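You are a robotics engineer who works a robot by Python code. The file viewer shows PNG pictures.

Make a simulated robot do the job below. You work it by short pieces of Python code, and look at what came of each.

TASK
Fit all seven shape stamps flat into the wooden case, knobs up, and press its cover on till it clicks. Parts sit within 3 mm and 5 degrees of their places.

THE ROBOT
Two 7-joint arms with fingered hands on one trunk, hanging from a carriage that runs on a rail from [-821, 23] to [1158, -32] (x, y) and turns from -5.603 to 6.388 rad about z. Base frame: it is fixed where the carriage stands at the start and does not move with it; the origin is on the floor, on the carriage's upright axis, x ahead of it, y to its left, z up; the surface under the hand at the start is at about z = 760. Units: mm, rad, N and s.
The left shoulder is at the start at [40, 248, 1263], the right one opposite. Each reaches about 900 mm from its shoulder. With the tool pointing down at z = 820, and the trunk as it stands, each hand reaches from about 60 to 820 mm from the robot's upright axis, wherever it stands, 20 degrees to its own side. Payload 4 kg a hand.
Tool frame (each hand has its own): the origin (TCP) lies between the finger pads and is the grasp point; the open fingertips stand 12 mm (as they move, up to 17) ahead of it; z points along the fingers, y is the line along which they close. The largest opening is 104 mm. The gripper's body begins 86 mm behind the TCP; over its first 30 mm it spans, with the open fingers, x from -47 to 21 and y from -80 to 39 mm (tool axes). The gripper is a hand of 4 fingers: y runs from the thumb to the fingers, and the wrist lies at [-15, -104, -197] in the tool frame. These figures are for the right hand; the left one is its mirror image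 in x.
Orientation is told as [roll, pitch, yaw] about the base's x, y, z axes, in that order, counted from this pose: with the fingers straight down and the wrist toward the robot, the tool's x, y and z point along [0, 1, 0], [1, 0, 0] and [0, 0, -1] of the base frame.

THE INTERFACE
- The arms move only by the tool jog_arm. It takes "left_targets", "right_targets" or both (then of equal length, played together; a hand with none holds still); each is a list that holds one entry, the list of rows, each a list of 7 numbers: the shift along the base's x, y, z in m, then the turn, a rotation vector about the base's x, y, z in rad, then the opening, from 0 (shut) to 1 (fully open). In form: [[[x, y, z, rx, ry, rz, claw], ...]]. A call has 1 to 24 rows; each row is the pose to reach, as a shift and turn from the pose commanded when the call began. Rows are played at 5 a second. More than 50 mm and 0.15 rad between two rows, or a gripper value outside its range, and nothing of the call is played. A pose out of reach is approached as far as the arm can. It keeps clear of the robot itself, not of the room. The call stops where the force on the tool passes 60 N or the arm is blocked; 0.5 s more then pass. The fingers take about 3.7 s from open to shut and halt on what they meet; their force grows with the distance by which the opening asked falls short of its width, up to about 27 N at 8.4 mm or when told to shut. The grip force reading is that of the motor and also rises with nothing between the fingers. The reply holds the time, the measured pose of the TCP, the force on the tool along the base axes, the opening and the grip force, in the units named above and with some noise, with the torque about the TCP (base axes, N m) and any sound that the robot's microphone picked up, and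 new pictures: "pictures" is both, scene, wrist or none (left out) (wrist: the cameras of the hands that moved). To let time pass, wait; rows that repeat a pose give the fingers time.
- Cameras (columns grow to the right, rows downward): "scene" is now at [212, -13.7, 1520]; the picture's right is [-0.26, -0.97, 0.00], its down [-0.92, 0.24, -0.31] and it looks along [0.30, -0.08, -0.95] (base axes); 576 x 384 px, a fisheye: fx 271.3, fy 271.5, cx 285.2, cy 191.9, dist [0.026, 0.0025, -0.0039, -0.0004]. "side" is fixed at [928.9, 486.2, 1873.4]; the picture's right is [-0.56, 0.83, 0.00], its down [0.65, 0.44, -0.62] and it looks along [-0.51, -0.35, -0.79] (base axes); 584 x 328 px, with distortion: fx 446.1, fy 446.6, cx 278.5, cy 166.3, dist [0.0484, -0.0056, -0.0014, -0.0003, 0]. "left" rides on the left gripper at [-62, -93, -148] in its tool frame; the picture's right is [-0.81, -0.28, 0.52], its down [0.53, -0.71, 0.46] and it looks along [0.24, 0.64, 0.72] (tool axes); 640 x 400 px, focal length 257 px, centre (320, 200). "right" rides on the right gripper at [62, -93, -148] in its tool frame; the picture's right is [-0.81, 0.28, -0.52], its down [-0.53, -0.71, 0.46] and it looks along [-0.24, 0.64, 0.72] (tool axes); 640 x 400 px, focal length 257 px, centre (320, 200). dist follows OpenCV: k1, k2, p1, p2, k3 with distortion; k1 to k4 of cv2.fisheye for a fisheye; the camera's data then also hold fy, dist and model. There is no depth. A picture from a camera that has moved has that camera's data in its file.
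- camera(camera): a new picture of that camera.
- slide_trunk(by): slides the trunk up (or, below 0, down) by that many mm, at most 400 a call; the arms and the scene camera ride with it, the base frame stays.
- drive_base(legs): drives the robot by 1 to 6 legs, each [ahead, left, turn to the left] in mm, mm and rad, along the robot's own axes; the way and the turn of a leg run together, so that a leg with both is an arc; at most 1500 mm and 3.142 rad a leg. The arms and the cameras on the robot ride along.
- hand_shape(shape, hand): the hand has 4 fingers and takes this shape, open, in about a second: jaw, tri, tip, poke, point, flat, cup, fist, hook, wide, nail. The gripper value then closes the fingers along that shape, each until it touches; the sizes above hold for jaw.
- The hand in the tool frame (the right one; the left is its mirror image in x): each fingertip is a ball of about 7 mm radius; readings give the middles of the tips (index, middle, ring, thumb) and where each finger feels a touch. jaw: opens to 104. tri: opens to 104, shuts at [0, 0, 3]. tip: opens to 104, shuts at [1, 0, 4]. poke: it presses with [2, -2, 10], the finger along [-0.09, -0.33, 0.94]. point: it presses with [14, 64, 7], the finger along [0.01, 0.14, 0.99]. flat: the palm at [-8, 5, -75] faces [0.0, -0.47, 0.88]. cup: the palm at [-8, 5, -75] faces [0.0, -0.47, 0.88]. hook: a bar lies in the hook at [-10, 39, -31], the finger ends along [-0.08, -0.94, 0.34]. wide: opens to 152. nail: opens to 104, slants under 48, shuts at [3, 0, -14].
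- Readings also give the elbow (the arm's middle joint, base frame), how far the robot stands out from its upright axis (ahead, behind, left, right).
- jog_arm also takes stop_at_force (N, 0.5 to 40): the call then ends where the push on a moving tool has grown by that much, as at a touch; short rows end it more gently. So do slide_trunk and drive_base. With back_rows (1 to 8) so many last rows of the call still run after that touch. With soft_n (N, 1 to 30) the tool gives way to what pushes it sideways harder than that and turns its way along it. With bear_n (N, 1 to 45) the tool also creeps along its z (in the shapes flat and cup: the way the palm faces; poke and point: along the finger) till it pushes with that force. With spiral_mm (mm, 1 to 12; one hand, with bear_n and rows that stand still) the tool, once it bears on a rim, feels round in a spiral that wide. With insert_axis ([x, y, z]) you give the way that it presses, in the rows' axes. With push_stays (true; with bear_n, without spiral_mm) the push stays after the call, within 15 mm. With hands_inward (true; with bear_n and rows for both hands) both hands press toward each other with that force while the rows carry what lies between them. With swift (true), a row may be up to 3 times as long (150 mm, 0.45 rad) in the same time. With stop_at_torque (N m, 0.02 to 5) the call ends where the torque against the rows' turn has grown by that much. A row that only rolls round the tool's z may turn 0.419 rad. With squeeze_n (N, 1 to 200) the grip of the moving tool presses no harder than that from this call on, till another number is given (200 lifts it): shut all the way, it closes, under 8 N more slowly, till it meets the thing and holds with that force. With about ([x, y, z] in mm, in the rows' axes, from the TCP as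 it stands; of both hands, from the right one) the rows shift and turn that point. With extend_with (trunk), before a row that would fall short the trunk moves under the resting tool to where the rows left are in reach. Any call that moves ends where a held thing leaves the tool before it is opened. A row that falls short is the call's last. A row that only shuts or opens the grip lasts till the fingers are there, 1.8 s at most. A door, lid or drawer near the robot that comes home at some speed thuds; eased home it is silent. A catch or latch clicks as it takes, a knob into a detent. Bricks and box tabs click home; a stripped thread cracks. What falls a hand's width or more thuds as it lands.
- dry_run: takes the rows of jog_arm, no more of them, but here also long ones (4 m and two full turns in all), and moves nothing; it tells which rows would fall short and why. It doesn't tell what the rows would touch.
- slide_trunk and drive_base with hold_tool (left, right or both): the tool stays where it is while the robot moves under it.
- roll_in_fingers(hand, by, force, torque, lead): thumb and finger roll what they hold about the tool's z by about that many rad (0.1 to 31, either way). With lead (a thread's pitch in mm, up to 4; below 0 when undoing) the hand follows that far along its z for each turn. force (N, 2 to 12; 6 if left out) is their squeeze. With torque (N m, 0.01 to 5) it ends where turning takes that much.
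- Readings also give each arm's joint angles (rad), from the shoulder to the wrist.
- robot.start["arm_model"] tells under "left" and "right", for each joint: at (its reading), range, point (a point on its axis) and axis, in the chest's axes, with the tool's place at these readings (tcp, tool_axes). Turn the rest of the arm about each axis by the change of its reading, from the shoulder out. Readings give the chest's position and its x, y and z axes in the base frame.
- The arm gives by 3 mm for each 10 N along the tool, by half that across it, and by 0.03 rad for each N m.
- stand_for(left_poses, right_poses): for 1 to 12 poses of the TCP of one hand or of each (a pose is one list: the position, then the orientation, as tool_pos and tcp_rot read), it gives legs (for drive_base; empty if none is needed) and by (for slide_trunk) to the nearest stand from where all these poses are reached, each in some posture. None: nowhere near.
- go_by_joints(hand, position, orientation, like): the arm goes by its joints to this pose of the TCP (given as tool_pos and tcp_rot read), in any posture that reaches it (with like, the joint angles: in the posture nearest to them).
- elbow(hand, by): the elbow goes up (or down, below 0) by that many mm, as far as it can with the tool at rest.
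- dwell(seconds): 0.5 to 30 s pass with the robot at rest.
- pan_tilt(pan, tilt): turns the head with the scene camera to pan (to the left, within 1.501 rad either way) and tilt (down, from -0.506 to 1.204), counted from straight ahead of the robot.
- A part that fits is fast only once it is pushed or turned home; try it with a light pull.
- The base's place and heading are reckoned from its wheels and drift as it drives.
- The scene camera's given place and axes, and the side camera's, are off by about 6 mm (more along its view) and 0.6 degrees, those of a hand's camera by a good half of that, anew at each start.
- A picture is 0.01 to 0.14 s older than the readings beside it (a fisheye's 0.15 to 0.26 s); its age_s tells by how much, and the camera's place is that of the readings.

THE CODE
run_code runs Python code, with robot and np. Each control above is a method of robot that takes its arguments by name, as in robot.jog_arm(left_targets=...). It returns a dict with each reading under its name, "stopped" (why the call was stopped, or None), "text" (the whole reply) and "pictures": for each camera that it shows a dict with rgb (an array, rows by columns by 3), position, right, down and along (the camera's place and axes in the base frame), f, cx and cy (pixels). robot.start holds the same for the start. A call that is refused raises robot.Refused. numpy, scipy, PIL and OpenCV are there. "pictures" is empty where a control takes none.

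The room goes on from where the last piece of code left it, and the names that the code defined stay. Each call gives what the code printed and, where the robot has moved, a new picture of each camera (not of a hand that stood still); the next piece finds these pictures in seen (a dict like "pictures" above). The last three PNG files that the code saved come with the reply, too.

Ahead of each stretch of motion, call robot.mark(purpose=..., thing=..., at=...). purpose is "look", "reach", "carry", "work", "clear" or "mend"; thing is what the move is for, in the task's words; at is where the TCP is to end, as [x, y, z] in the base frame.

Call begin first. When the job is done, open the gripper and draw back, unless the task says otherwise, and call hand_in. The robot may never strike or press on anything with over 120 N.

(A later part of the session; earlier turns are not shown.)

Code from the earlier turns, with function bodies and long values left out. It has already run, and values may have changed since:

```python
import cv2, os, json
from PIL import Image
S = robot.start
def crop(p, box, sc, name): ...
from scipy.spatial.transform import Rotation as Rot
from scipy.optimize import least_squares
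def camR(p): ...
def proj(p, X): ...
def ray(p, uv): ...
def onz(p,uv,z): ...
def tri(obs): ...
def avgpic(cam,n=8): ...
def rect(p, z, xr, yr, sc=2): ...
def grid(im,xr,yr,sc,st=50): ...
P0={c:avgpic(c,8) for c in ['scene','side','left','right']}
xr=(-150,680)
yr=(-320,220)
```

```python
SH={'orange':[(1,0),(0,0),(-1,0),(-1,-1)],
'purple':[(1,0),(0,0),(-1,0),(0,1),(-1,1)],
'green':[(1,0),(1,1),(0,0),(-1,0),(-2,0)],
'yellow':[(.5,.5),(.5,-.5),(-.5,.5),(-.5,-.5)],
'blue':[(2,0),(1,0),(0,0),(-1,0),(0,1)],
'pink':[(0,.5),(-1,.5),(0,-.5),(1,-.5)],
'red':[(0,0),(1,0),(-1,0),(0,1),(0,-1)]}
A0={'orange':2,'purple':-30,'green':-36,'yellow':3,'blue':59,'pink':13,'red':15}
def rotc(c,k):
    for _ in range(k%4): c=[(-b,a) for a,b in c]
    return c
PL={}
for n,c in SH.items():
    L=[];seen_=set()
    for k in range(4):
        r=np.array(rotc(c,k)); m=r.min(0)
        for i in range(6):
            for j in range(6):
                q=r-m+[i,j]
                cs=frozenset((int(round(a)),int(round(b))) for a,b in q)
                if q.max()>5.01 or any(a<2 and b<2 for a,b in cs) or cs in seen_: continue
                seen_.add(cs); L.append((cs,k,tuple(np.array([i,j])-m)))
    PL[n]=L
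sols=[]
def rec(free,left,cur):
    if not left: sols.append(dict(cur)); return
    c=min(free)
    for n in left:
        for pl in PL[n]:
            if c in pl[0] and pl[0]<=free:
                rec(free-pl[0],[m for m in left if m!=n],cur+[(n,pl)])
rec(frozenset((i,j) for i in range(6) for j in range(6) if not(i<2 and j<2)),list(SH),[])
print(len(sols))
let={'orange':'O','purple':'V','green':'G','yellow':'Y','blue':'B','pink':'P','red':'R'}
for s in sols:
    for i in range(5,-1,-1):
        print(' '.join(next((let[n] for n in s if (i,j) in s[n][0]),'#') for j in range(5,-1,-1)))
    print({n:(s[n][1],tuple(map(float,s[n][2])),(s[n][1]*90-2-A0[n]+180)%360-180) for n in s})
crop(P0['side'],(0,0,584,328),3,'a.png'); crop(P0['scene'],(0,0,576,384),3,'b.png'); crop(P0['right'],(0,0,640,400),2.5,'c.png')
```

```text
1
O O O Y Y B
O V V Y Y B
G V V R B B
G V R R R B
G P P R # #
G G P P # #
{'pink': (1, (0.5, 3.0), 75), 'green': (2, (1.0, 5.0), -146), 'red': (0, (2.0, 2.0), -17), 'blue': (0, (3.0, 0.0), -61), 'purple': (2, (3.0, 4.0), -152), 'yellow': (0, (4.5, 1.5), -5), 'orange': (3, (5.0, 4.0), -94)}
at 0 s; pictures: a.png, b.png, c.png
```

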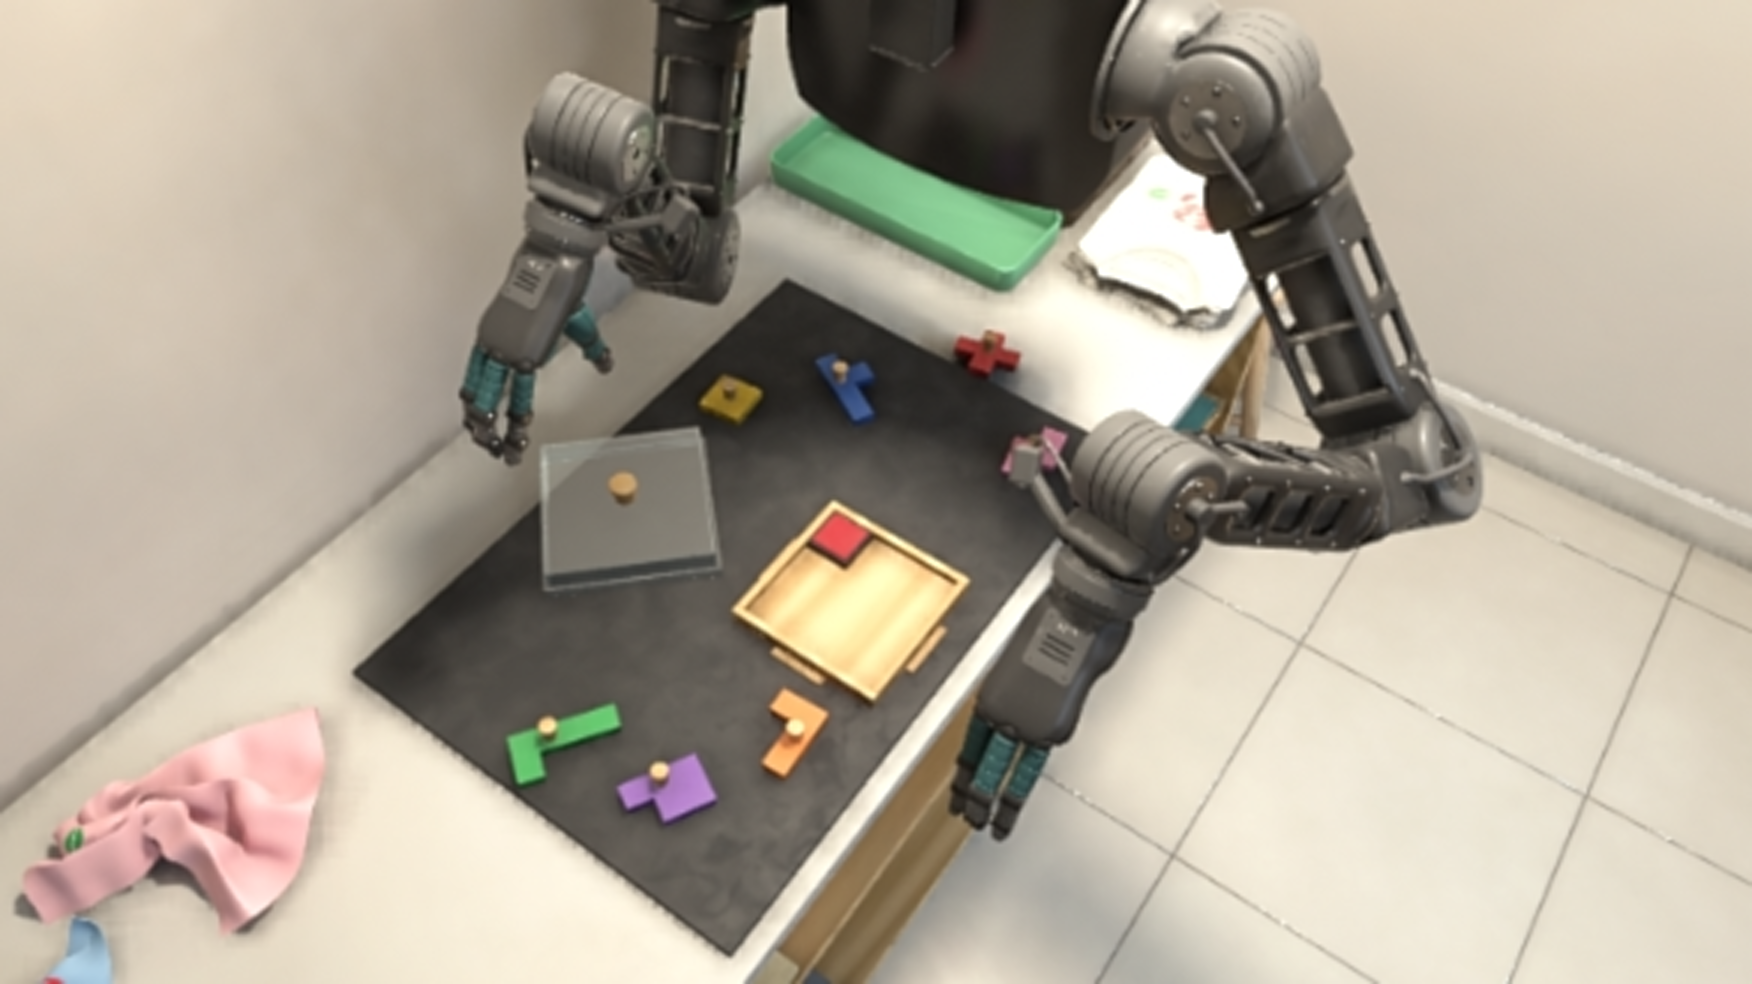

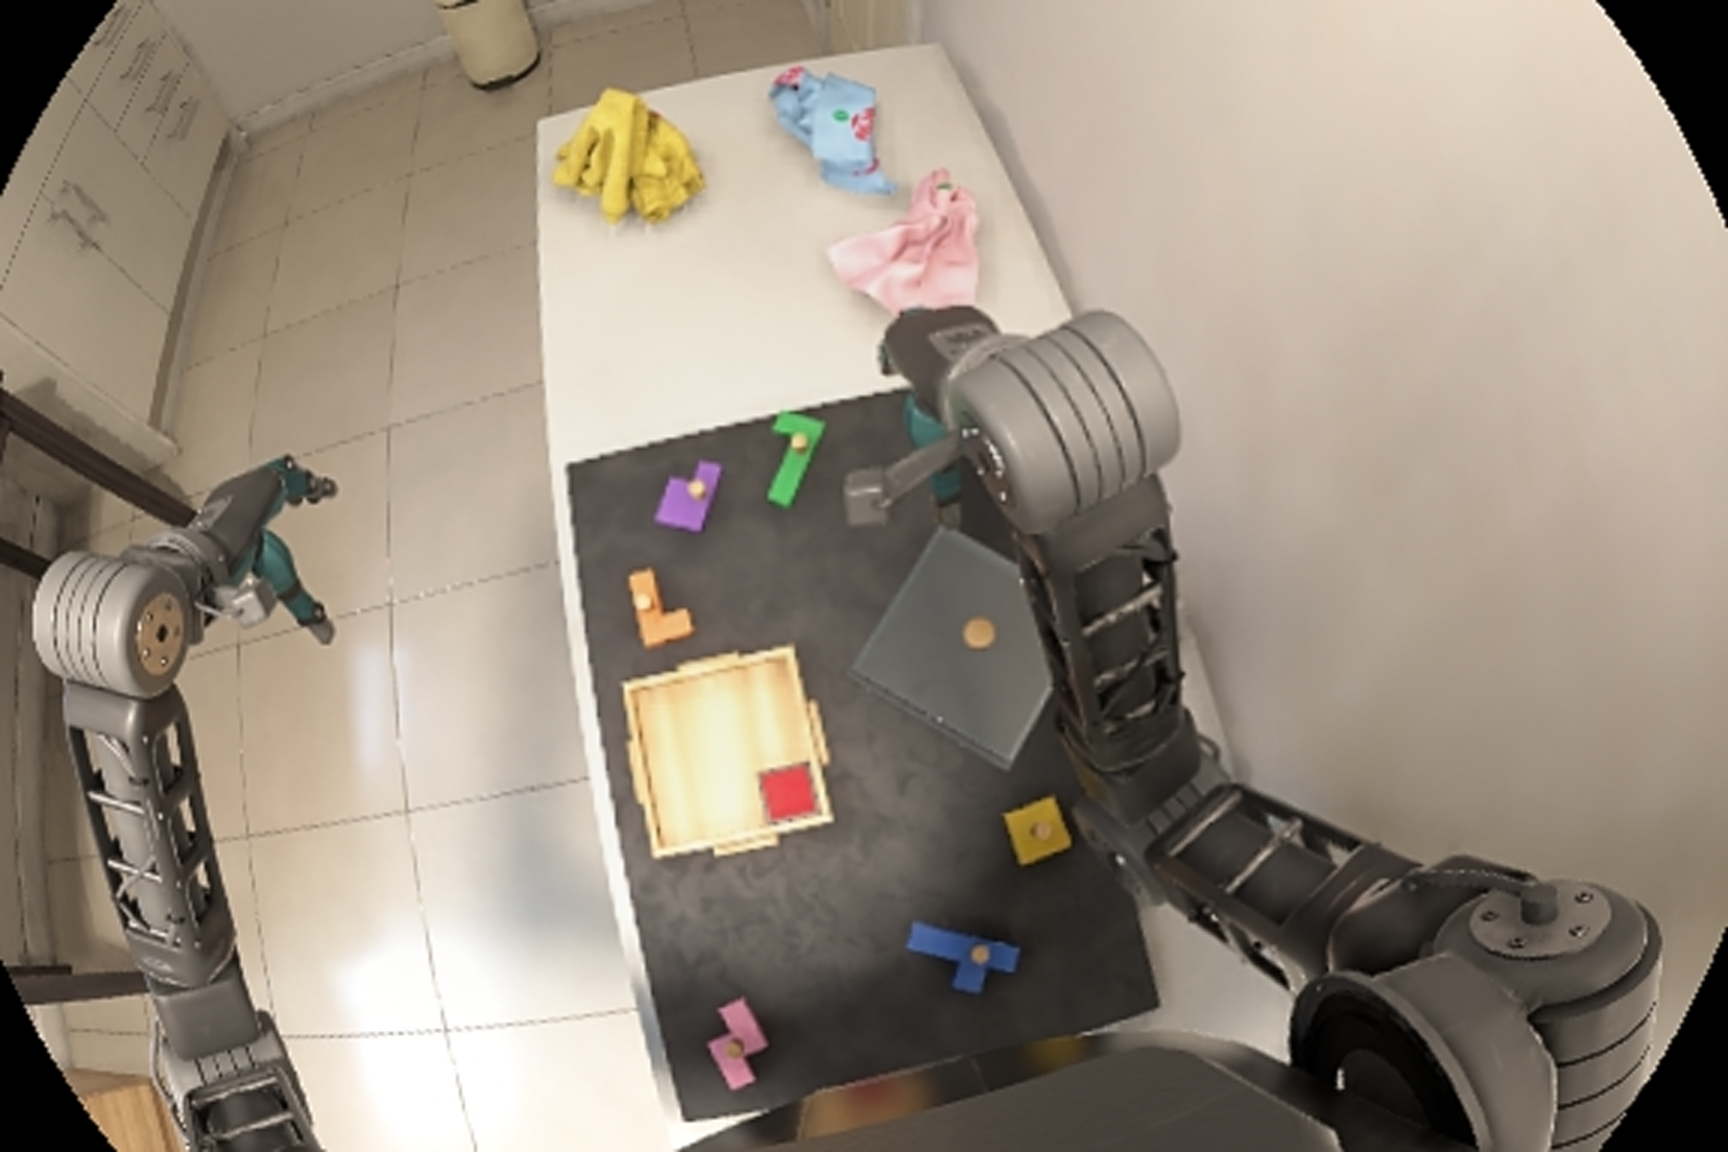

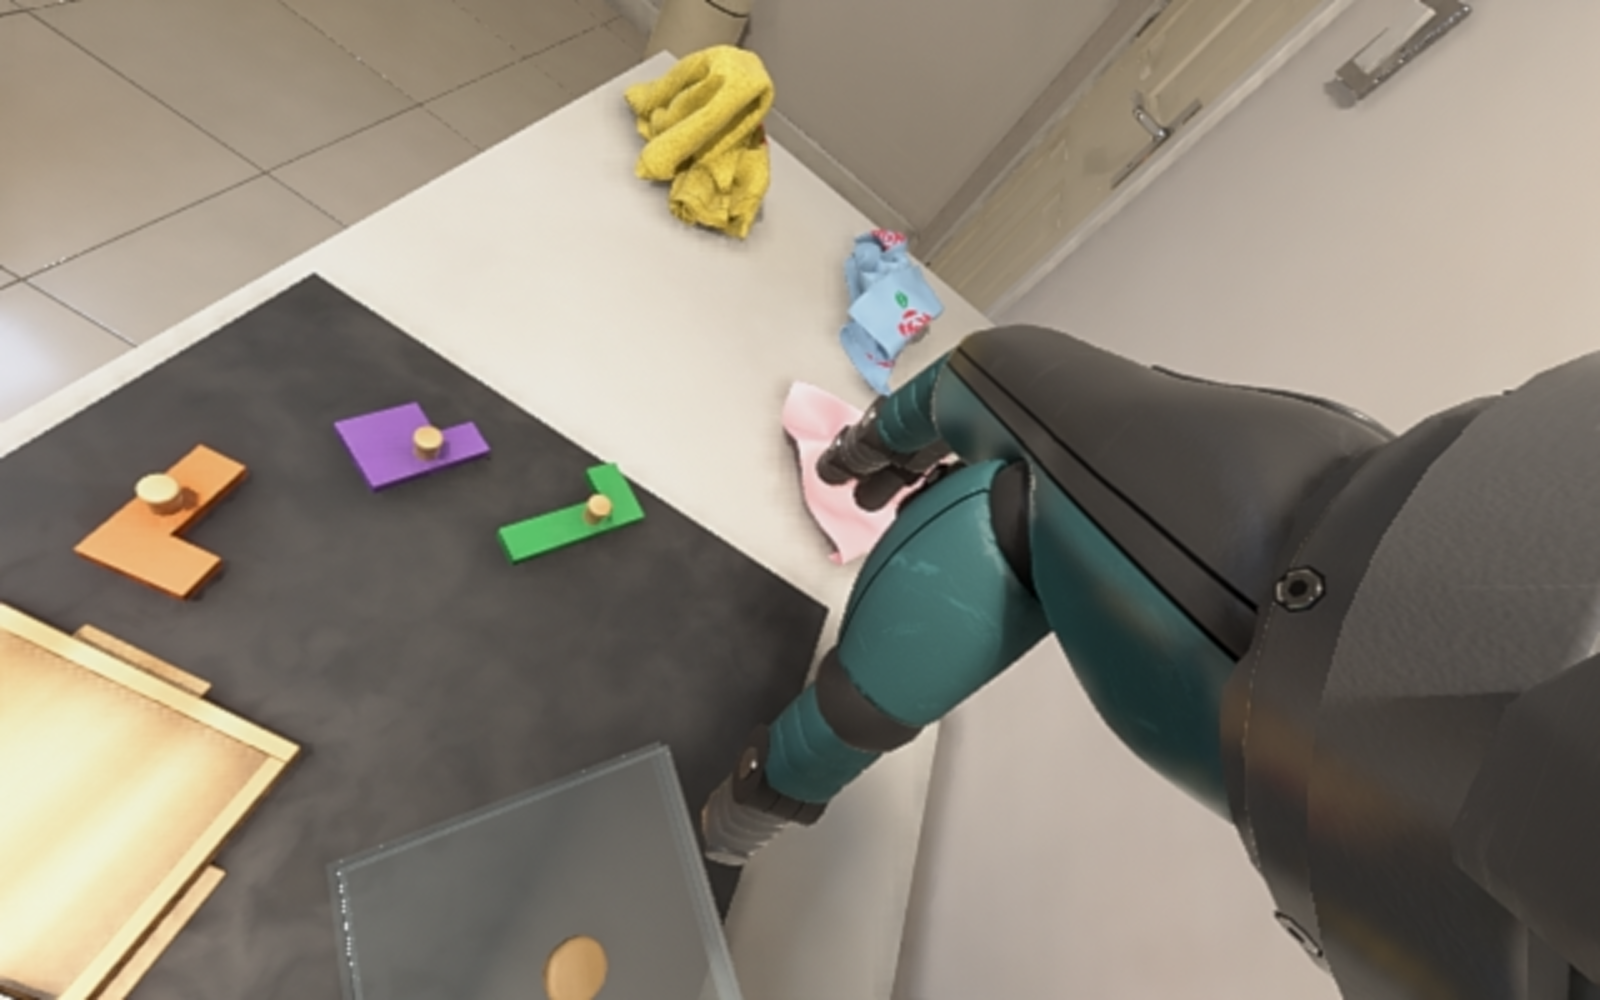

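```python
from scipy.ndimage import map_coordinates, gaussian_filter1d
SOL=sols[0]
D={'pitch':25.5,'shr':0.4,'th':12.,'kr':8.5,'kh':36.,'ci':77.,'co':85.,'ch':20.,'pad':22.,'padh':18.,'padc':51.,
   'lo':93.,'lh':6.,'ll':30.,'vo':88.,'vh':40.,'vkr':15.,'vkh':70.}
DN=list(D)
def L(**k):
    v=np.zeros(len(DN))
    for a,b in k.items(): v[DN.index(a)]=b
    return v
def dv(): return np.array([D[k] for k in DN])
def outline(cells):
    S_=set(cells); E=[]
    for (a,b) in cells:
        for n in [(1,0),(0,1),(-1,0),(0,-1)]:
            if (a+n[0],b+n[1]) not in S_: E.append(((a,b),n))
    return E
def mk(pts):
    return dict(A=np.array([p[0] for p in pts]),T=np.array([p[1] for p in pts],float),N=np.array([p[2] for p in pts],float),tag=np.array([p[3] for p in pts]))
def stamp_model(cells,ns=7):
    pts=[]
    for (a,b),n in outline(cells):
        t=(-n[1],n[0])
        for s in np.linspace(-.39,.39,ns):
            pts.append(([L(pitch=a+.5*n[0]+s*t[0],shr=-n[0]),L(pitch=b+.5*n[1]+s*t[1],shr=-n[1]),L(th=1)],(*t,0),(*n,0),'top'))
    for a in np.linspace(0,2*np.pi,20,endpoint=False):
        c,s=np.cos(a),np.sin(a)
        pts.append(([L(kr=c),L(kr=s),L(kh=1)],(-s,c,0),(c,s,0),'knob'))
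    return mk(pts)
def case_model():
    pts=[]
    for n in [(1,0),(0,1),(-1,0),(0,-1)]:
        t=(-n[1],n[0])
        for s in np.linspace(-.95,.95,36):
            pts.append(([L(co=n[0]+s*t[0]),L(co=n[1]+s*t[1]),L(ch=1)],(*t,0),(*n,0),'out'))
            pts.append(([L(ci=n[0]+s*t[0]),L(ci=n[1]+s*t[1]),L(ch=1)],(*t,0),(-n[0],-n[1],0),'in'))
        for s in np.linspace(-.85,.85,10):
            pts.append(([L(lo=n[0],ll=s*t[0]),L(lo=n[1],ll=s*t[1]),L(lh=1)],(*t,0),(*n,0),'lug'))
    return mk(pts)
MOD={n:stamp_model(c) for n,c in SH.items()}; MOD['case']=case_model()
def Rz(a): return Rot.from_rotvec([0,0,a]).as_matrix()
def poseRT(q):
    # x,y,z,theta[,rx,ry]
    R=Rz(q[3])
    if len(q)>4: R=Rot.from_rotvec([q[4],q[5],0]).as_matrix()@R
    return R,np.array(q[:3],float)
def samp(p,uv):
    if 'spl' not in p:
        from scipy.ndimage import spline_filter
        im=p.get('rgbf',p['rgb']).astype(np.float64)
        p['spl']=[spline_filter(im[...,c],3,mode='nearest') for c in range(3)]
    return np.stack([map_coordinates(s,[uv[...,1],uv[...,0]],order=3,prefilter=False,mode='nearest') for s in p['spl']],-1)
HUE={'orange':(28,14),'purple':(278,25),'green':(130,30),'yellow':(48,12),'blue':(220,25),'pink':(335,22),'red':(0,16),'case':(42,22)}
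def hsv(c):
    h=cv2.cvtColor(np.clip(c,0,255).astype(np.float32).reshape(-1,1,3)/255,cv2.COLOR_RGB2HSV); return h.reshape(c.shape)
def iscol(c,name):
    h=hsv(c); h0,w=HUE[name]
    ok=(np.abs((h[...,0]-h0+180)%360-180)<w)
    if name=='case': return (ok|(h[...,1]<.2))&(h[...,2]>.55)
    return ok&(h[...,1]>.2)&(h[...,2]>.2)
def measure(p,name,R,t,w=3.,mind=10):
    m=MOD[name]; Xo=m['A']@dv(); X=Xo@R.T+t
    uv=proj(p,X); tg=proj(p,X+m['T']@R.T*.5)-uv; tg/=np.linalg.norm(tg,axis=1)[:,None]
    nn=np.c_[-tg[:,1],tg[:,0]]; o=proj(p,X+m['N']@R.T*.5)-uv; nn*=np.sign((nn*o).sum(1))[:,None]
    H,W=p['rgb'].shape[:2]
    dep=(X-p['position'])@p['along']
    ok=(uv[:,0]>4)&(uv[:,0]<W-5)&(uv[:,1]>4)&(uv[:,1]<H-5)&(dep>30)
    uv=np.where(ok[:,None],uv,10)
    s=np.arange(-w-2.5,w+2.51,.25)
    pr=np.mean([samp(p,uv[:,None]+nn[:,None]*s[None,:,None]+tg[:,None]*k) for k in(-.8,0,.8)],0)
    g=gaussian_filter1d(pr,2,axis=1,order=1)*4
    gm=np.linalg.norm(g,axis=2)
    idx=[];pts=[]
    for i in np.where(ok)[0]:
        tag=m['tag'][i]; best=None
        for j in range(10,len(s)-10):
            if gm[i,j]>=gm[i,j-1] and gm[i,j]>gm[i,j+1] and gm[i,j]>mind:
                ci,co=pr[i,j-7],pr[i,j+7]
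                if name in HUE and not iscol(ci,name if tag=='top' else 'case'): continue
                if tag=='top' and iscol(co,name) and co.sum()>ci.sum() and name not in('orange','yellow'): continue
                if tag in('out','in','lug') and co.sum()>ci.sum(): continue
                sc=gm[i,j]*np.exp(-.5*(s[j]/(w*.6))**2)
                if best is None or sc>best[0]: best=(sc,j)
        if best:
            j=best[1]; a,b,c=gm[i,j-1:j+2]; d=s[j]+.25*.5*(a-c)/(a-2*b+c)
            q=uv[i]+nn[i]*d
            if 'mask' in p and p['mask'][int(np.clip(round(q[1]),0,H-1)),int(np.clip(round(q[0]),0,W-1))]: continue
            idx.append(i); pts.append(q)
    idx=np.array(idx,int)
    return dict(name=name,idx=idx,uv=np.array(pts).reshape(-1,2))
def resid(p,ms,R,t,d=None):
    m=MOD[ms['name']]; i=ms['idx']
    X=(m['A'][i]@(dv() if d is None else d))@R.T+t
    uv=proj(p,X); tg=proj(p,X+m['T'][i]@R.T*.5)-uv; tg/=np.linalg.norm(tg,axis=1)[:,None]
    e=ms['uv']-uv
    return e[:,1]*tg[:,0]-e[:,0]*tg[:,1]
def sel(ms,k): return dict(name=ms['name'],idx=ms['idx'][k],uv=ms['uv'][k])
def only(ms,tags): return sel(ms,np.isin(MOD[ms['name']]['tag'][ms['idx']],tags))
def localfit(p,name,q,free=(0,1,3),ws=(5,3,2),tags=('top','out','in')):
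    q=np.array(q,float); free=list(free)
    for w in ws:
        ms=measure(p,name,*poseRT(q),w=w); m2=only(ms,tags)
        if len(m2['idx'])<8: return q,None,None
        def f(x):
            qq=q.copy(); qq[free]=x; return np.r_[resid(p,m2,*poseRT(qq)),(x-q[free])*np.array([.02,.02,.02,1,1,1])[free]]
        r=least_squares(f,q[free],loss='cauchy',f_scale=w/6); q[free]=r.x
    return q,ms,(len(m2['idx']),round(float(np.median(np.abs(r.fun))),2))
def overlay(p,items,box,sc,name=None):
    x0,y0,x1,y1=box
    c=cv2.resize(np.ascontiguousarray(p['rgb'][y0:y1,x0:x1]),None,fx=sc,fy=sc,interpolation=cv2.INTER_CUBIC)
    def pt(u): return (int(round(((u[0]-x0+.5)*sc-.5)*8)),int(round(((u[1]-y0+.5)*sc-.5)*8)))
    for nm,(R,t),ms in items:
        X=(MOD[nm]['A']@dv())@R.T+t
        for u in proj(p,X)[(X-p['position'])@p['along']>30]:
            if abs(u).max()<2000: cv2.circle(c,pt(u),10,(0,255,255),-1,cv2.LINE_AA,3)
        if ms is not None:
            for u in ms['uv']: cv2.circle(c,pt(u),8,(255,0,0),-1,cv2.LINE_AA,3)
    if name: Image.fromarray(c).save(name)
    return c
rad=np.radians
OB={'orange':[473,128,760,rad(2)],'purple':[576,56,760,rad(-29)],'green':[598,-56,760,rad(-35)],'yellow':[172,-174,760,rad(3)],
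'blue':[82,-90,760,rad(59)],'pink':[52,139,760,rad(13)],'red':[-52,25,760,rad(15)],'case':[317,85,760,rad(-1.7)]}
off={'scene':[0,0],'side':[-8,-5],'left':[0,7],'right':[4,8]}
LF={}
for c in P0:
    for n in OB:
        if (c,n) in [('side','pink'),('scene','red')]: continue
        q=np.array(OB[n],float); q[:2]+=off[c]
        q,ms,st=localfit(P0[c],n,q,ws=(5,3,2) if c in('left','right') else (2.5,2,1.5))
        if ms is not None: LF[c,n]=(q,ms); print(c,n,q[:2].round(1),np.degrees(q[3]).round(1),st)
it=lambda c:[(n,poseRT(v[0]),v[1]) for (cc,n),v in LF.items() if cc==c]
overlay(P0['scene'],it('scene'),(190,125,380,375),5,'a.png');overlay(P0['right'],it('right'),(0,140,320,400),5,'b.png');overlay(P0['side'],it('side'),(150,100,370,290),6,'c.png');
```

```text
scene orange [473.2 128.5] 2.6 (69, 0.14)
scene purple [575.9  54.9] -29.0 (64, 0.17)
scene green [598.9 -56.3] -35.3 (76, 0.11)
scene yellow [ 172.3 -174.4] 3.6 (56, 0.1)
scene blue [ 81.7 -90.6] 60.1 (84, 0.15)
scene pink [ 51.5 139.9] 12.2 (69, 0.08)
scene case [317.8  84.9] -1.4 (268, 0.49)
side orange [464.1 123.3] 2.3 (68, 0.03)
side purple [566.7  48.7] -29.6 (63, 0.07)
side green [588.6 -63.7] -35.7 (78, 0.05)
side yellow [ 159.9 -181.7] 5.2 (56, 0.13)
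side blue [ 69.1 -96.9] 60.1 (78, 0.08)
side red [-65.3  18.4] 11.7 (68, 0.18)
side case [308.6  80.7] -1.8 (233, 0.2)
left orange [472.4 135.2] 2.9 (60, 0.09)
left purple [577.   61.7] -28.8 (66, 0.17)
left green [599.6 -50.7] -34.7 (47, 0.04)
left case [314.5  90.4] -1.0 (20, 0.1)
right orange [477.3 137.3] 2.5 (66, 0.04)
right purple [581.7  62.6] -29.2 (67, 0.08)
right green [604.4 -50.7] -35.2 (80, 0.06)
right case [318.7  92.6] -1.6 (102, 0.13)
at 0 s; pictures: a.png, b.png, c.png
```

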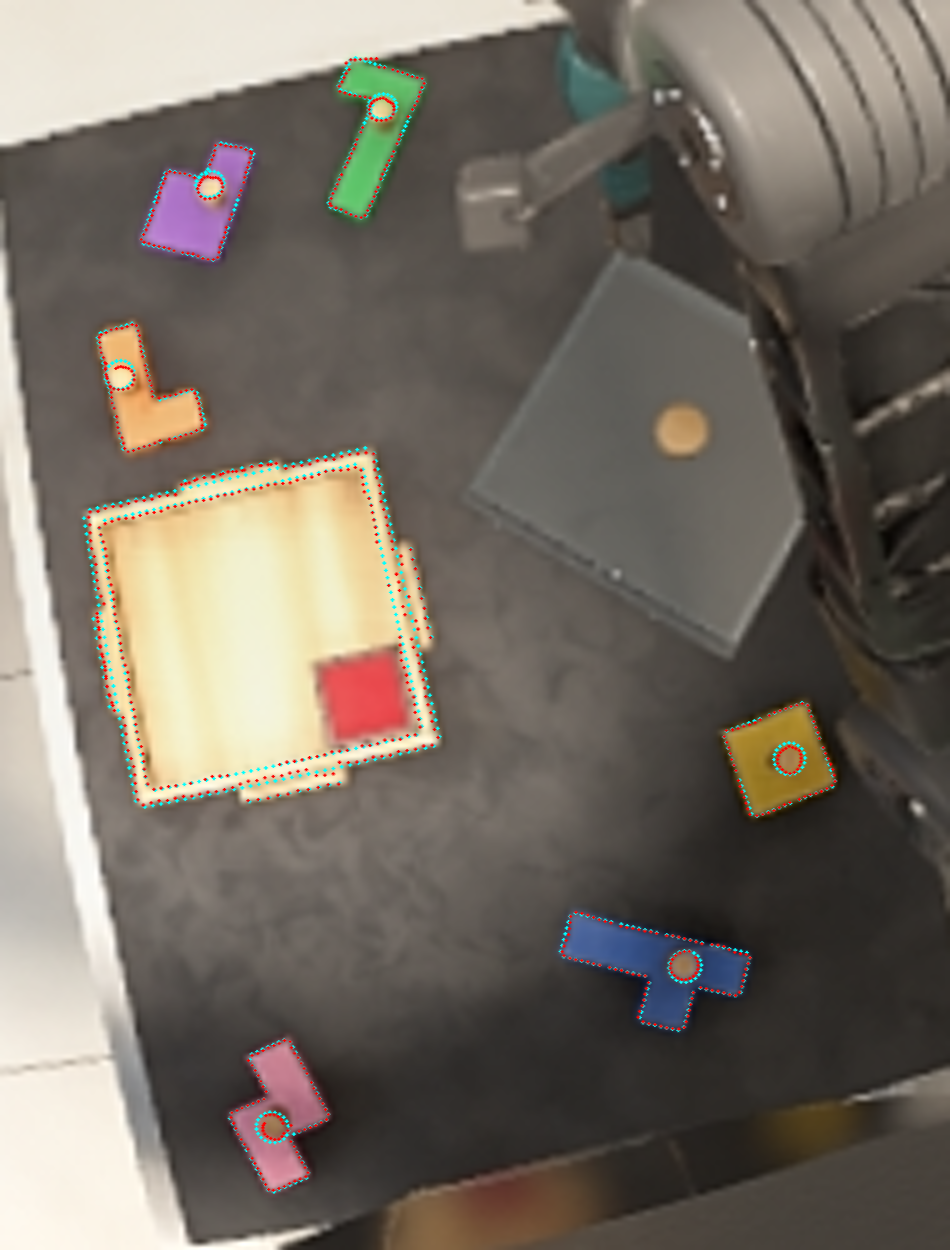

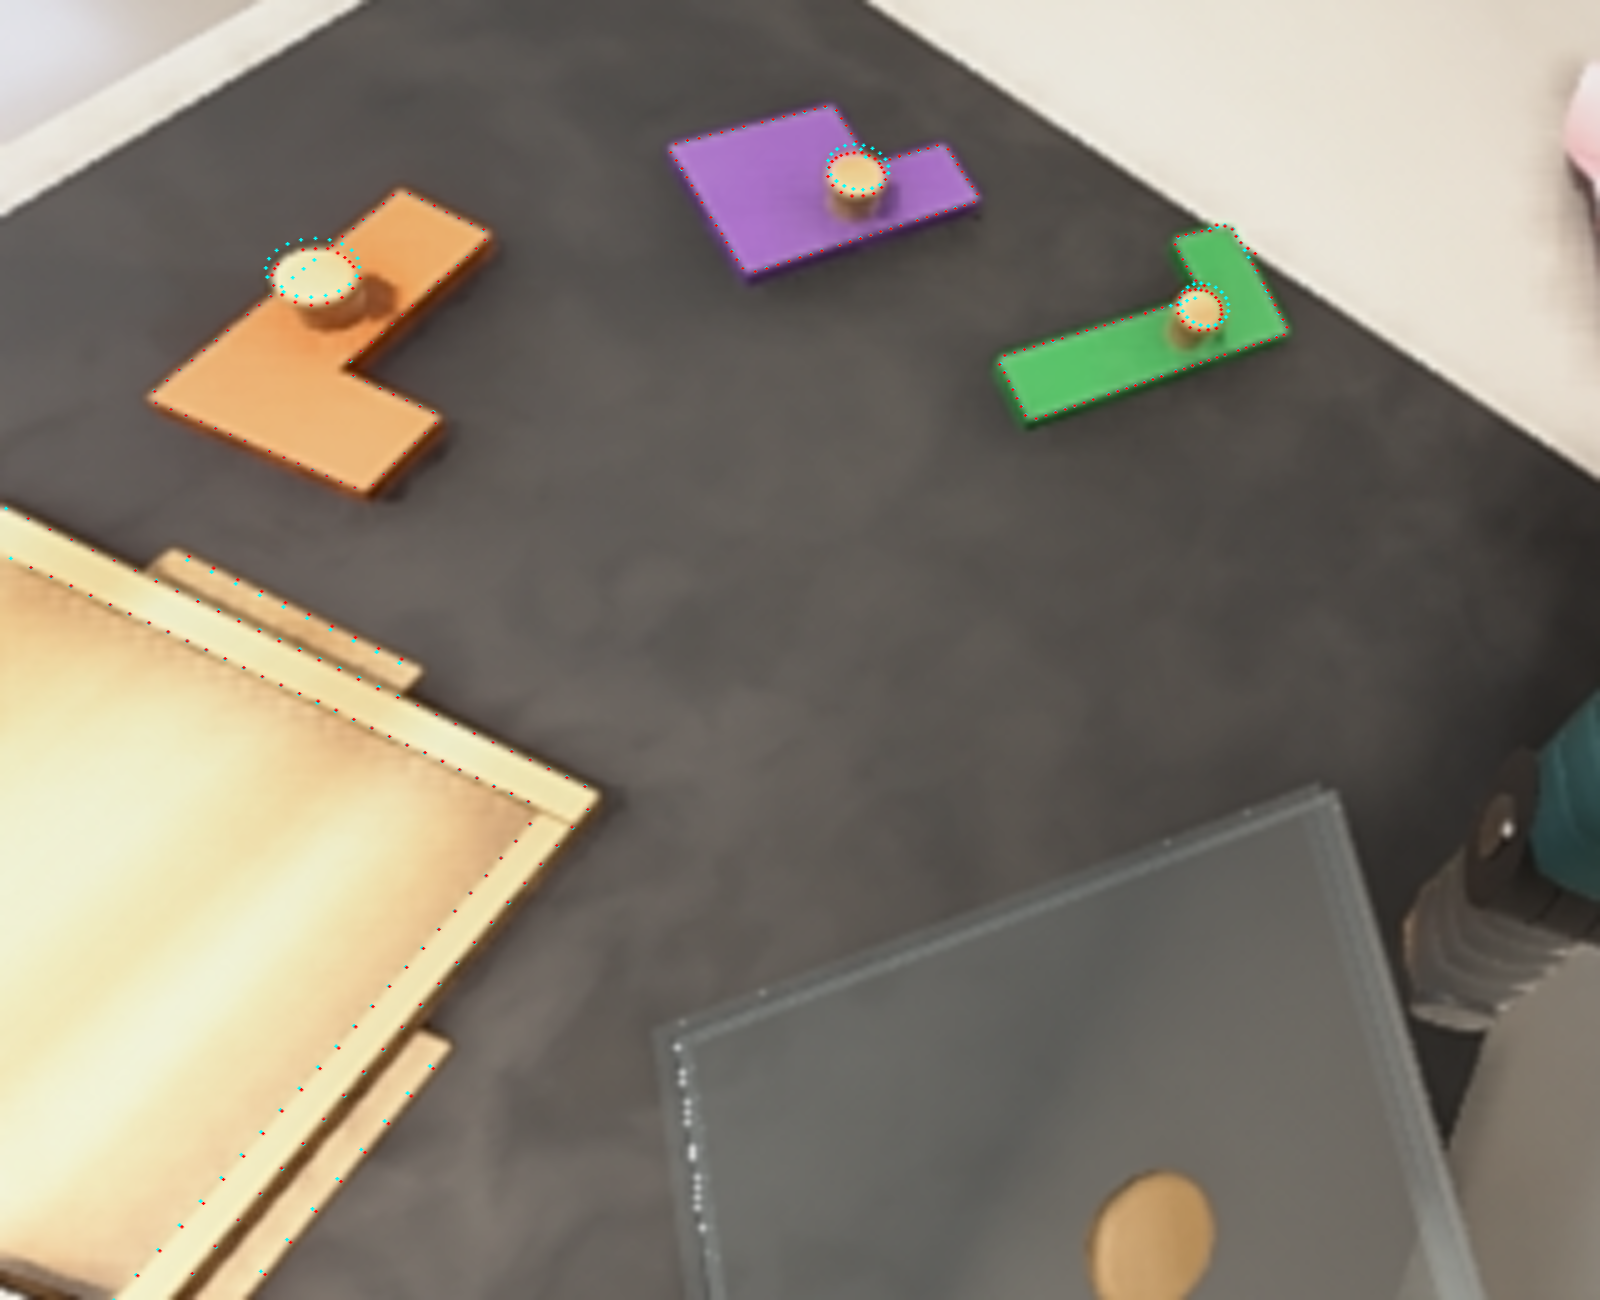

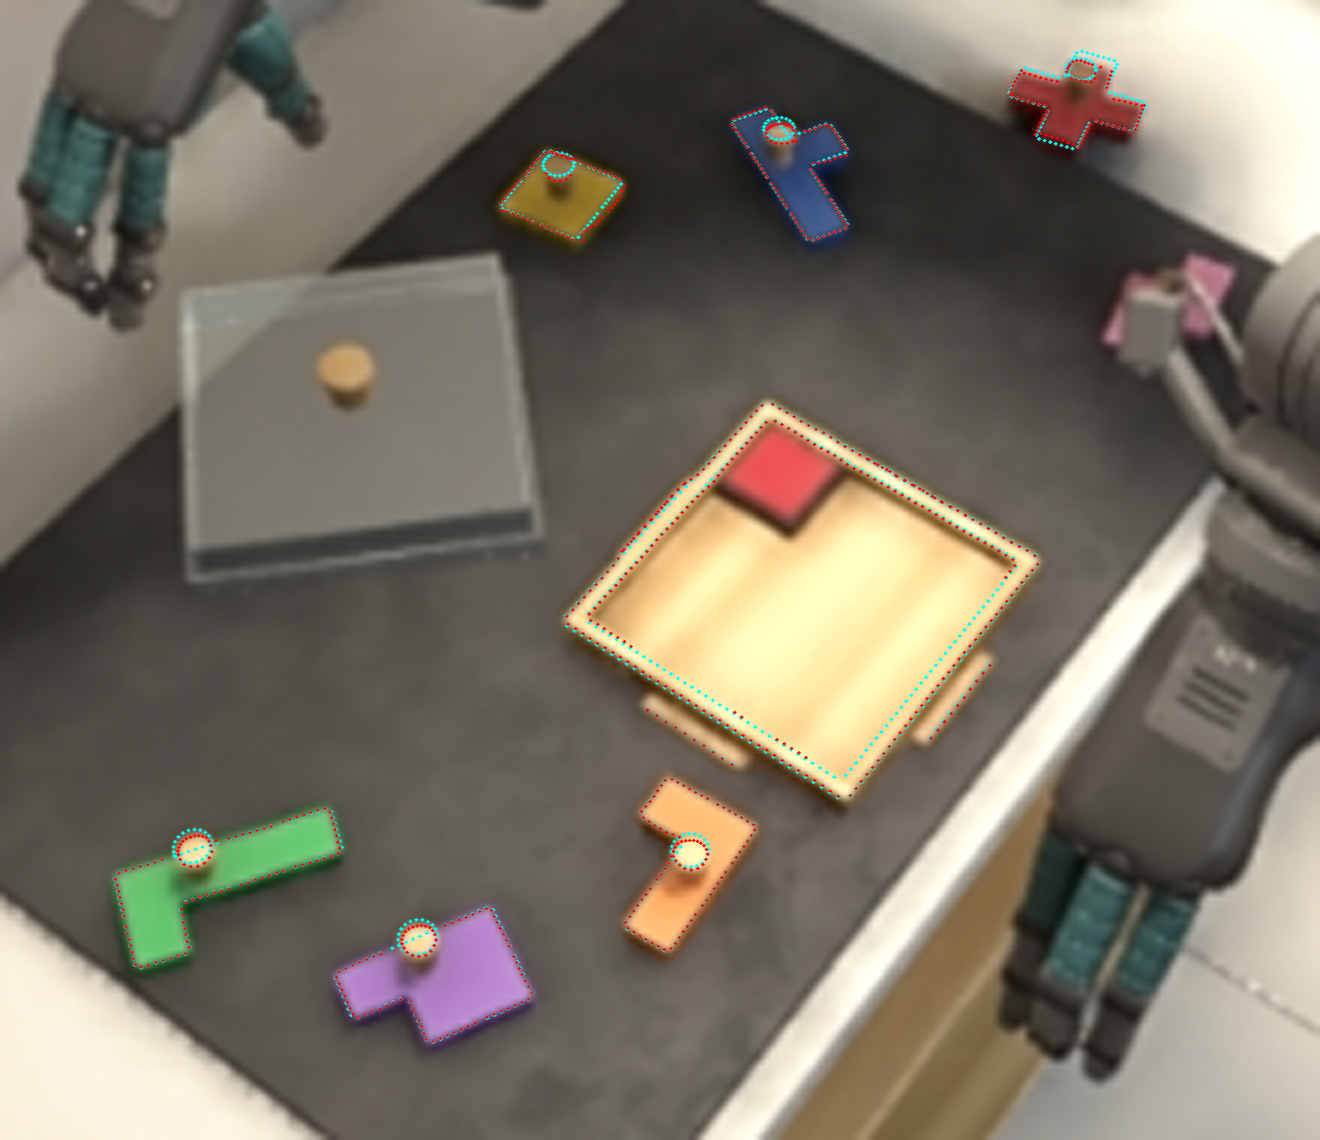

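```python
PAR={};PRI={}
def addp(k,v,sd,mean=None):
    PAR[k]=np.array(v,float).reshape(-1); PRI[k]=(np.array(v if mean is None else mean,float).reshape(-1),np.broadcast_to(np.array(sd,float),PAR[k].shape).copy())
D.update(kr=8,kh=32)
addp('D',dv(),[1,.5,.01,1,5,2,2,4,2,3,2,3,3,.01,3,10,2,10])
for c,(a,b) in {'scene':(5,.5),'side':(5,.5),'left':(2.5,.28),'right':(2.5,.28)}.items(): addp('cam_'+c,np.zeros(6),[a,a,a*1.5]+[rad(b)]*3)
addp('z0',[760],6)
for n,q in OB.items(): addp('o_'+n,[q[0],q[1]+5,q[3]],[50,50,.5])
PICS={}
def addpic(key,p,cam,tcp=None,stand=None,sd=(.25,.0008)):
    PICS[key]=dict(p=p,cam=cam,tcp=None if tcp is None else np.array(tcp,float),stand=stand)
    if tcp is not None: addp('n_'+key,np.zeros(6),[sd[0]]*3+[sd[1]]*3)
def camdeps(key):
    e=PICS[key]; return ['cam_'+e['cam']]+(['n_'+key] if e['tcp'] is not None else [])+(['st_'+e['stand']] if e['stand'] else [])
def rv(v): return cv2.Rodrigues(np.array(v,float))[0]
def corr(p,c):
    R=camR(p); q=dict(p); q['position']=p['position']+R.T@c[:3]; R=rv(c[3:6])@R
    q['right'],q['down'],q['along']=R; return q
def move(p,R,t):
    q=dict(p); q['position']=R@p['position']+t
    for k in('right','down','along'): q[k]=R@p[k]
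    return q
def stRT(s):
    R=rv(s[3:]); c=np.array([317,90,780.]); return R,c-R@c+s[:3]
def getcam(key,P=None):
    P=P or PAR; e=PICS[key]; samp(e['p'],np.zeros((1,2))) if 'spl' not in e['p'] else None
    q=corr(e['p'],P['cam_'+e['cam']])
    if e['tcp'] is not None:
        n=P['n_'+key]; R=rv(n[3:]); q=move(q,R,e['tcp']-R@e['tcp']+n[:3])
    if e['stand']: q=move(q,*stRT(P['st_'+e['stand']]))
    return q
def objRT(o,P=None):
    P=P or PAR; q=P['o_'+o]
    if len(q)==3: return poseRT([q[0],q[1],P['z0'][0],q[2]])
    return poseRT(q)
OBS={}
SIG={'scene':.5,'side':.5,'left':.3,'right':.3}
def obsres(k,P):
    key,o=k; return resid(getcam(key,P),OBS[k],*objRT(o,P),d=P['D'])/SIG[PICS[key]['cam']]
EXTRA={}
def bundle(its=6,verbose=True):
    ks=list(PAR); ofs=dict(zip(ks,np.cumsum([0]+[len(PAR[k]) for k in ks]))); N=sum(len(PAR[k]) for k in ks)
    for it_ in range(its):
        H=np.zeros((N,N));g=np.zeros(N)
        for k in ks:
            i=np.arange(ofs[k],ofs[k]+len(PAR[k])); m,s=PRI[k]; H[i,i]+=1/s**2; g[i]+=(PAR[k]-m)/s**2
        terms=[(camdeps(k[0])+['o_'+k[1],'z0','D'],(lambda P,k=k:obsres(k,P)),True) for k in OBS if len(OBS[k]['idx'])]+[(d,f,False) for d,f in EXTRA.values()]
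        for deps,f,rob in terms:
            r=f(PAR); J=[];I=[]
            for d in deps:
                for j in range(len(PAR[d])):
                    P=dict(PAR); P[d]=PAR[d].copy(); P[d][j]+=1e-5; J.append((f(P)-r)/1e-5); I.append(ofs[d]+j)
            J=np.array(J).T; w=1/(1+r**2) if rob else np.ones(len(r))
            H[np.ix_(I,I)]+=J.T@(J*w[:,None]); g[I]+=J.T@(w*r)
        dx=-np.linalg.solve(H,g)
        for k in ks: PAR[k]=PAR[k]+dx[ofs[k]:ofs[k]+len(PAR[k])]
    C=np.sqrt(np.diag(np.linalg.inv(H))); global SD
    SD={k:C[ofs[k]:ofs[k]+len(PAR[k])] for k in ks}
    D.update(dict(zip(DN,PAR['D'])))
def show(ks=None):
    for k in ks or [k for k in PAR if not k.startswith('n_')]:
        v=PAR[k].copy(); s=SD[k].copy()
        if k=='D': print({a:(round(float(b),2),round(float(c),2)) for a,b,c in zip(DN,v,s)}); continue
        if k.startswith('o_') and len(v)==3: v[2]=np.degrees(v[2]); s[2]=np.degrees(s[2])
        elif len(v)>=4: v[3:]=np.degrees(v[3:]); s[3:]=np.degrees(s[3:])
        print(k,v.round(2),'+-',s.round(2))
np.set_printoptions(suppress=True,linewidth=200)
def clean(key,o,ms):
    # drop edges that are unreliable: hidden by the knob, or weak inner rim in the far cameras
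    nm=ms['name']; m=MOD[nm]; tag=m['tag'][ms['idx']]; keep=np.ones(len(tag),bool)
    if nm=='case' and PICS[key]['cam'] in('scene','side'): keep&=tag!='in'
    return sel(ms,keep)
def remeasure(keys=None,w=1.5):
    for k in list(OBS):
        if keys is None or k[0] in keys: OBS[k]=clean(k[0],k[1],measure(getcam(k[0]),OBS[k]['name'],*objRT(k[1]),w=w))
for c in P0: addpic(c+'0',P0[c],c,S[c+'_tool_pos'] if c in('left','right') else None)
for (c,n),(q,ms) in LF.items(): OBS[c+'0',n]=clean(c+'0',n,only(ms,('top','out','in')))
bundle(); remeasure(); bundle(); remeasure(); bundle(); show()
for k in OBS: print(k,len(OBS[k]['idx']),np.median(np.abs(obsres(k,PAR))*SIG[PICS[k[0]]['cam']]).round(2),end='; ')
```

```text
{'pitch': (25.05, 0.14), 'shr': (0.4, 0.04), 'th': (12.0, 0.01), 'kr': (7.83, 0.06), 'kh': (31.28, 0.16), 'ci': (76.1, 0.4), 'co': (83.71, 0.44), 'ch': (17.95, 0.37), 'pad': (22.0, 2.0), 'padh': (18.0, 3.0), 'padc': (51.0, 2.0), 'lo': (92.65, 0.49), 'lh': (3.59, 0.51), 'll': (30.0, 0.01), 'vo': (88.0, 3.0), 'vh': (40.0, 10.0), 'vkr': (15.0, 2.0), 'vkh': (70.0, 10.0)}
cam_scene [ 5.07  0.46 -5.42  0.09  0.84 -0.16] +- [2.89 2.57 2.8  0.15 0.19 0.17]
cam_side [-0.03  6.45 -3.49  0.05 -0.19  0.42] +- [3.05 2.77 5.16 0.09 0.13 0.15]
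cam_left [ 0.67  0.41  0.79 -0.37 -0.2  -0.01] +- [1.85 1.78 2.21 0.12 0.13 0.14]
cam_right [-0.65  0.1  -0.37  0.14  0.32  0.14] +- [1.83 1.89 2.18 0.14 0.12 0.14]
z0 [766.95] +- [3.02]
o_orange [471.63 135.64   2.62] +- [2.   1.7  0.19]
o_purple [574.12  62.45 -29.2 ] +- [2.22 1.77 0.2 ]
o_green [596.43 -48.62 -35.08] +- [2.34 1.98 0.18]
o_yellow [ 171.15 -167.11    4.35] +- [2.42 2.41 0.7 ]
o_blue [ 80.62 -84.04  60.16] +- [2.62 2.24 0.33]
o_pink [ 49.55 146.07  12.15] +- [2.65 2.02 0.55]
o_red [-54.4   28.99  12.23] +- [3.11 2.27 0.81]
o_case [315.91  91.94  -1.44] +- [1.97 1.72 0.17]
('scene0', 'orange') 89 0.13; ('scene0', 'purple') 84 0.08; ('scene0', 'green') 96 0.11; ('scene0', 'yellow') 76 0.13; ('scene0', 'blue') 104 0.12; ('scene0', 'pink') 89 0.09; ('scene0', 'case') 169 0.15; ('side0', 'orange') 88 0.07; ('side0', 'purple') 83 0.05; ('side0', 'green') 98 0.06; ('side0', 'yellow') 72 0.23; ('side0', 'blue') 98 0.08; ('side0', 'red') 87 0.24; ('side0', 'case') 184 0.08; ('left0', 'orange') 80 0.08; ('left0', 'purple') 86 0.11; ('left0', 'green') 54 0.07; ('left0', 'case') 20 0.07; ('right0', 'orange') 86 0.06; ('right0', 'purple') 87 0.05; ('right0', 'green') 100 0.07; ('right0', 'case') 120 0.08;
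at 0 s; pictures: none, as the robot has not moved
```

```python
AM=S['arm_model']
R0=np.array([[0,1,0],[1,0,0],[0,0,-1.]]).T
def toolR(rpy): return Rot.from_euler('xyz',rpy).as_matrix()@R0
def fk(h,q,chest=np.array([0.7,-0.7,1264.])):
    m=AM[h]; R=np.eye(3); t=np.zeros(3); pts=[];ax=[]
    for i in range(7):
        a=np.array(m['axis'][i]); a=a/np.linalg.norm(a); p=np.array(m['point'][i])
        pts.append(R@p+t+chest); ax.append(R@a)
        Ri=rv(a*(q[i]-m['at'][i])); t=R@(p-Ri@p)+t; R=R@Ri
    return R@np.array(m['tcp'])+t+chest, R@np.array(m['tool_axes']).T, np.array(pts), np.array(ax)
p0=np.array(S['left_tool_pos'])
def dry(way,p0=p0,y0=0):
    rows=[[*((np.array(w[:3])-p0)/1000),0,0,float(rad(w[3]-y0)),.4] for w in way]
    return robot.dry_run(left_targets=[[list(map(float,r)) for r in rows]])
r=dry([[472,135,850,20],[472,135,790,20],[380,128,850,-74],[380,128,795,-74]]); print(r)
for nm,pos in [('case',[316,92,795]),('orange',[472,135,790]),('purple',[574,62,790]),('green',[596,-48,790])]:
    for sg in(1,-1):
        r=dry([[*pos,0]]+[[*pos,sg*a] for a in range(15,181,15)]); print(nm,sg,r['text'])
```

```text
{'stopped': None, 'text': 'every row is in reach\nleft fingertips at the last pose, as now bent (base frame): [[390.0, 71.0, 792.0], [406.0, 75.0, 791.0], [423.0, 78.0, 795.0], [363.0, 185.0, 793.0]]', 'every row is in reach': '', 'left fingertips at the last pose, as now bent (base frame)': [[390.0, 71.0, 792.0], [406.0, 75.0, 791.0], [423.0, 78.0, 795.0], [363.0, 185.0, 793.0]], 'pictures': {}}
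case 1 left hand would fall short: row 7, 8, 9, 10, 11, 12, 13 (row 7: the arm would meet the robot's body; short by 0.0 mm and 0.087 rad; another posture of the arm reaches the last pose; with extend_with the robot looks for a place from which the rows are in reach)
left fingertips at the last pose, as now bent (base frame): [[258.0, 98.0, 792.0], [257.0, 81.0, 791.0], [256.0, 64.0, 795.0], [375.0, 92.0, 793.0]]
case -1 every row is in reach
left fingertips at the last pose, as now bent (base frame): [[258.0, 98.0, 792.0], [257.0, 81.0, 791.0], [256.0, 64.0, 795.0], [375.0, 92.0, 793.0]]
orange 1 left hand would fall short: row 9, 10, 11, 12, 13 (row 9: joint 6, 7 at its end (1 is at the shoulder); short by 1.0 mm and 0.07 rad; another posture of the arm reaches the last pose; with extend_with the robot looks for a place from which the rows are in reach)
left fingertips at the last pose, as now bent (base frame): [[414.0, 141.0, 787.0], [413.0, 124.0, 786.0], [412.0, 107.0, 790.0], [531.0, 135.0, 788.0]]
orange -1 every row is in reach
left fingertips at the last pose, as now bent (base frame): [[414.0, 141.0, 787.0], [413.0, 124.0, 786.0], [412.0, 107.0, 790.0], [531.0, 135.0, 788.0]]
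purple 1 left hand would fall short: row 9, 10, 11, 12, 13 (row 9: joint 2 at its end (1 is at the shoulder); short by 1.0 mm and 0.244 rad; the last pose is in reach with the trunk moved by -150.0 mm; with extend_with the robot looks for a place from which the rows are in reach)
left fingertips at the last pose, as now bent (base frame): [[516.0, 68.0, 787.0], [515.0, 51.0, 786.0], [514.0, 34.0, 790.0], [633.0, 62.0, 788.0]]
purple -1 left hand would fall short: row 10, 11, 12, 13 (row 10: the arm is stretched; short by 1.0 mm and 0.105 rad; the last pose is in reach with the trunk moved by -150.0 mm; with extend_with the robot looks for a place from which the rows are in reach)
left fingertips at the last pose, as now bent (base frame): [[516.0, 68.0, 787.0], [515.0, 51.0, 786.0], [514.0, 34.0, 790.0], [633.0, 62.0, 788.0]]
green 1 left hand would fall short: row 6, 7, 8, 9, 10, 11, 12, 13 (row 6: joint 2 at its end (1 is at the shoulder); short by 1.0 mm and 0.297 rad; no clear posture reaches the last pose from here; with extend_with the robot looks for a place from which the rows are in reach)
left fingertips at the last pose, as now bent (base frame): [[538.0, -42.0, 787.0], [537.0, -59.0, 786.0], [536.0, -76.0, 790.0], [655.0, -48.0, 788.0]]
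green -1 left hand would fall short: row 8, 9, 10, 11, 12, 13 (row 8: the arm is stretched; short by 1.0 mm and 0.07 rad; no clear posture reaches the last pose from here; with extend_with the robot looks for a place from which the rows are in reach)
left fingertips at the last pose, as now bent (base frame): [[538.0, -42.0, 787.0], [537.0, -59.0, 786.0], [536.0, -76.0, 790.0], [655.0, -48.0, 788.0]]
at 0 s; pictures: scene, side
```

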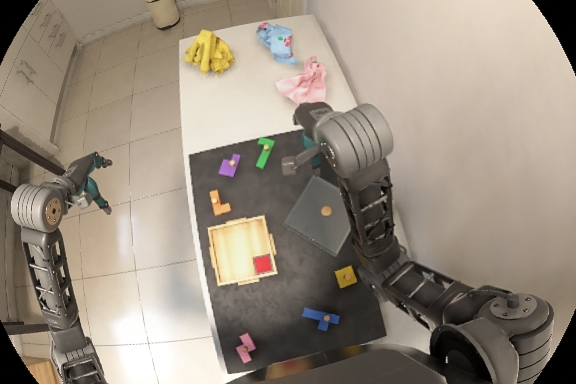

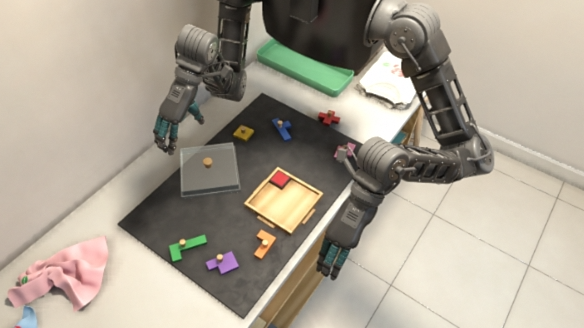

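```python
print('table edge',onz(getcam('side0'),[[0,270],[155,145]],764).round(), onz(getcam('right0'),[[376,290],[356,398]],764).round())
def rpy(R): return Rot.from_matrix(R@R0.T).as_euler('xyz')
for q in [S['right_joint angles'],[0.2,-0.05,0,2.34,0,-0.7,0],[0.2,-0.05,0,2.34,0,-0.9,0]]:
    p,R,pts,ax=fk('right',q); print(p.round(),rpy(R).round(3),pts[[3,5]].round().tolist())
for back in (150,200,250):
  for nm,pos in [('red',[-54,29,790]),('pink',[50,146,790]),('blue',[81,-84,790]),('case',[316,92,795])]:
    pos=[pos[0]+back,pos[1]-back*.028,pos[2]]
    out=[]
    for sg in(1,-1):
        r=dry([[400,150,850,-60]]+[[*pos,-60+sg*a] for a in range(0,136,15)]); out.append(r['text'].split('\n')[0][:130])
    print(back,nm,out)
```

```text
table edge [[ 914. -398.  764.]
 [ 372. -376.  764.]] [[ 604. -391.  764.]
 [ 407. -384.  764.]]
[ 445. -118. 1052.] [0.001 0.001 0.   ] [[157.0, -221.0, 961.0], [341.0, -133.0, 1249.0]]
[ 581. -228. 1250.] [ 0.133 -1.192 -0.114] [[135.0, -233.0, 953.0], [360.0, -244.0, 1225.0]]
[ 582. -226. 1206.] [ 0.09  -0.993 -0.066] [[135.0, -233.0, 953.0], [360.0, -244.0, 1225.0]]
150 red ['every row is in reach', 'every row is in reach']
150 pink ['every row is in reach', 'every row is in reach']
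150 blue ['left hand would fall short: row 7, 8, 9, 10, 11 (row 7: the arm would meet the other arm; short by 0.0 mm and 0.157 rad; the last ', 'every row is in reach']
150 case ['every row is in reach', 'every row is in reach']
200 red ['every row is in reach', 'every row is in reach']
200 pink ['every row is in reach', 'every row is in reach']
200 blue ["left hand would fall short: row 6, 7, 8, 9, 10, 11 (row 6: the arm would meet the robot's body; short by 0.0 mm and 0.07 rad; the ", 'every row is in reach']
200 case ['every row is in reach', 'every row is in reach']
250 red ['every row is in reach', 'every row is in reach']
250 pink ['every row is in reach', 'every row is in reach']
250 blue ["left hand would fall short: row 8, 9, 10, 11 (row 8: the arm would meet the robot's body; short by 0.0 mm and 0.105 rad; the last ", 'every row is in reach']
250 case ['every row is in reach', 'left hand would fall short: row 8, 9, 10, 11 (row 8: the arm is stretched; short by 1.0 mm and 0.192 rad; the last pose is in reac']
at 0 s; pictures: scene, side
```

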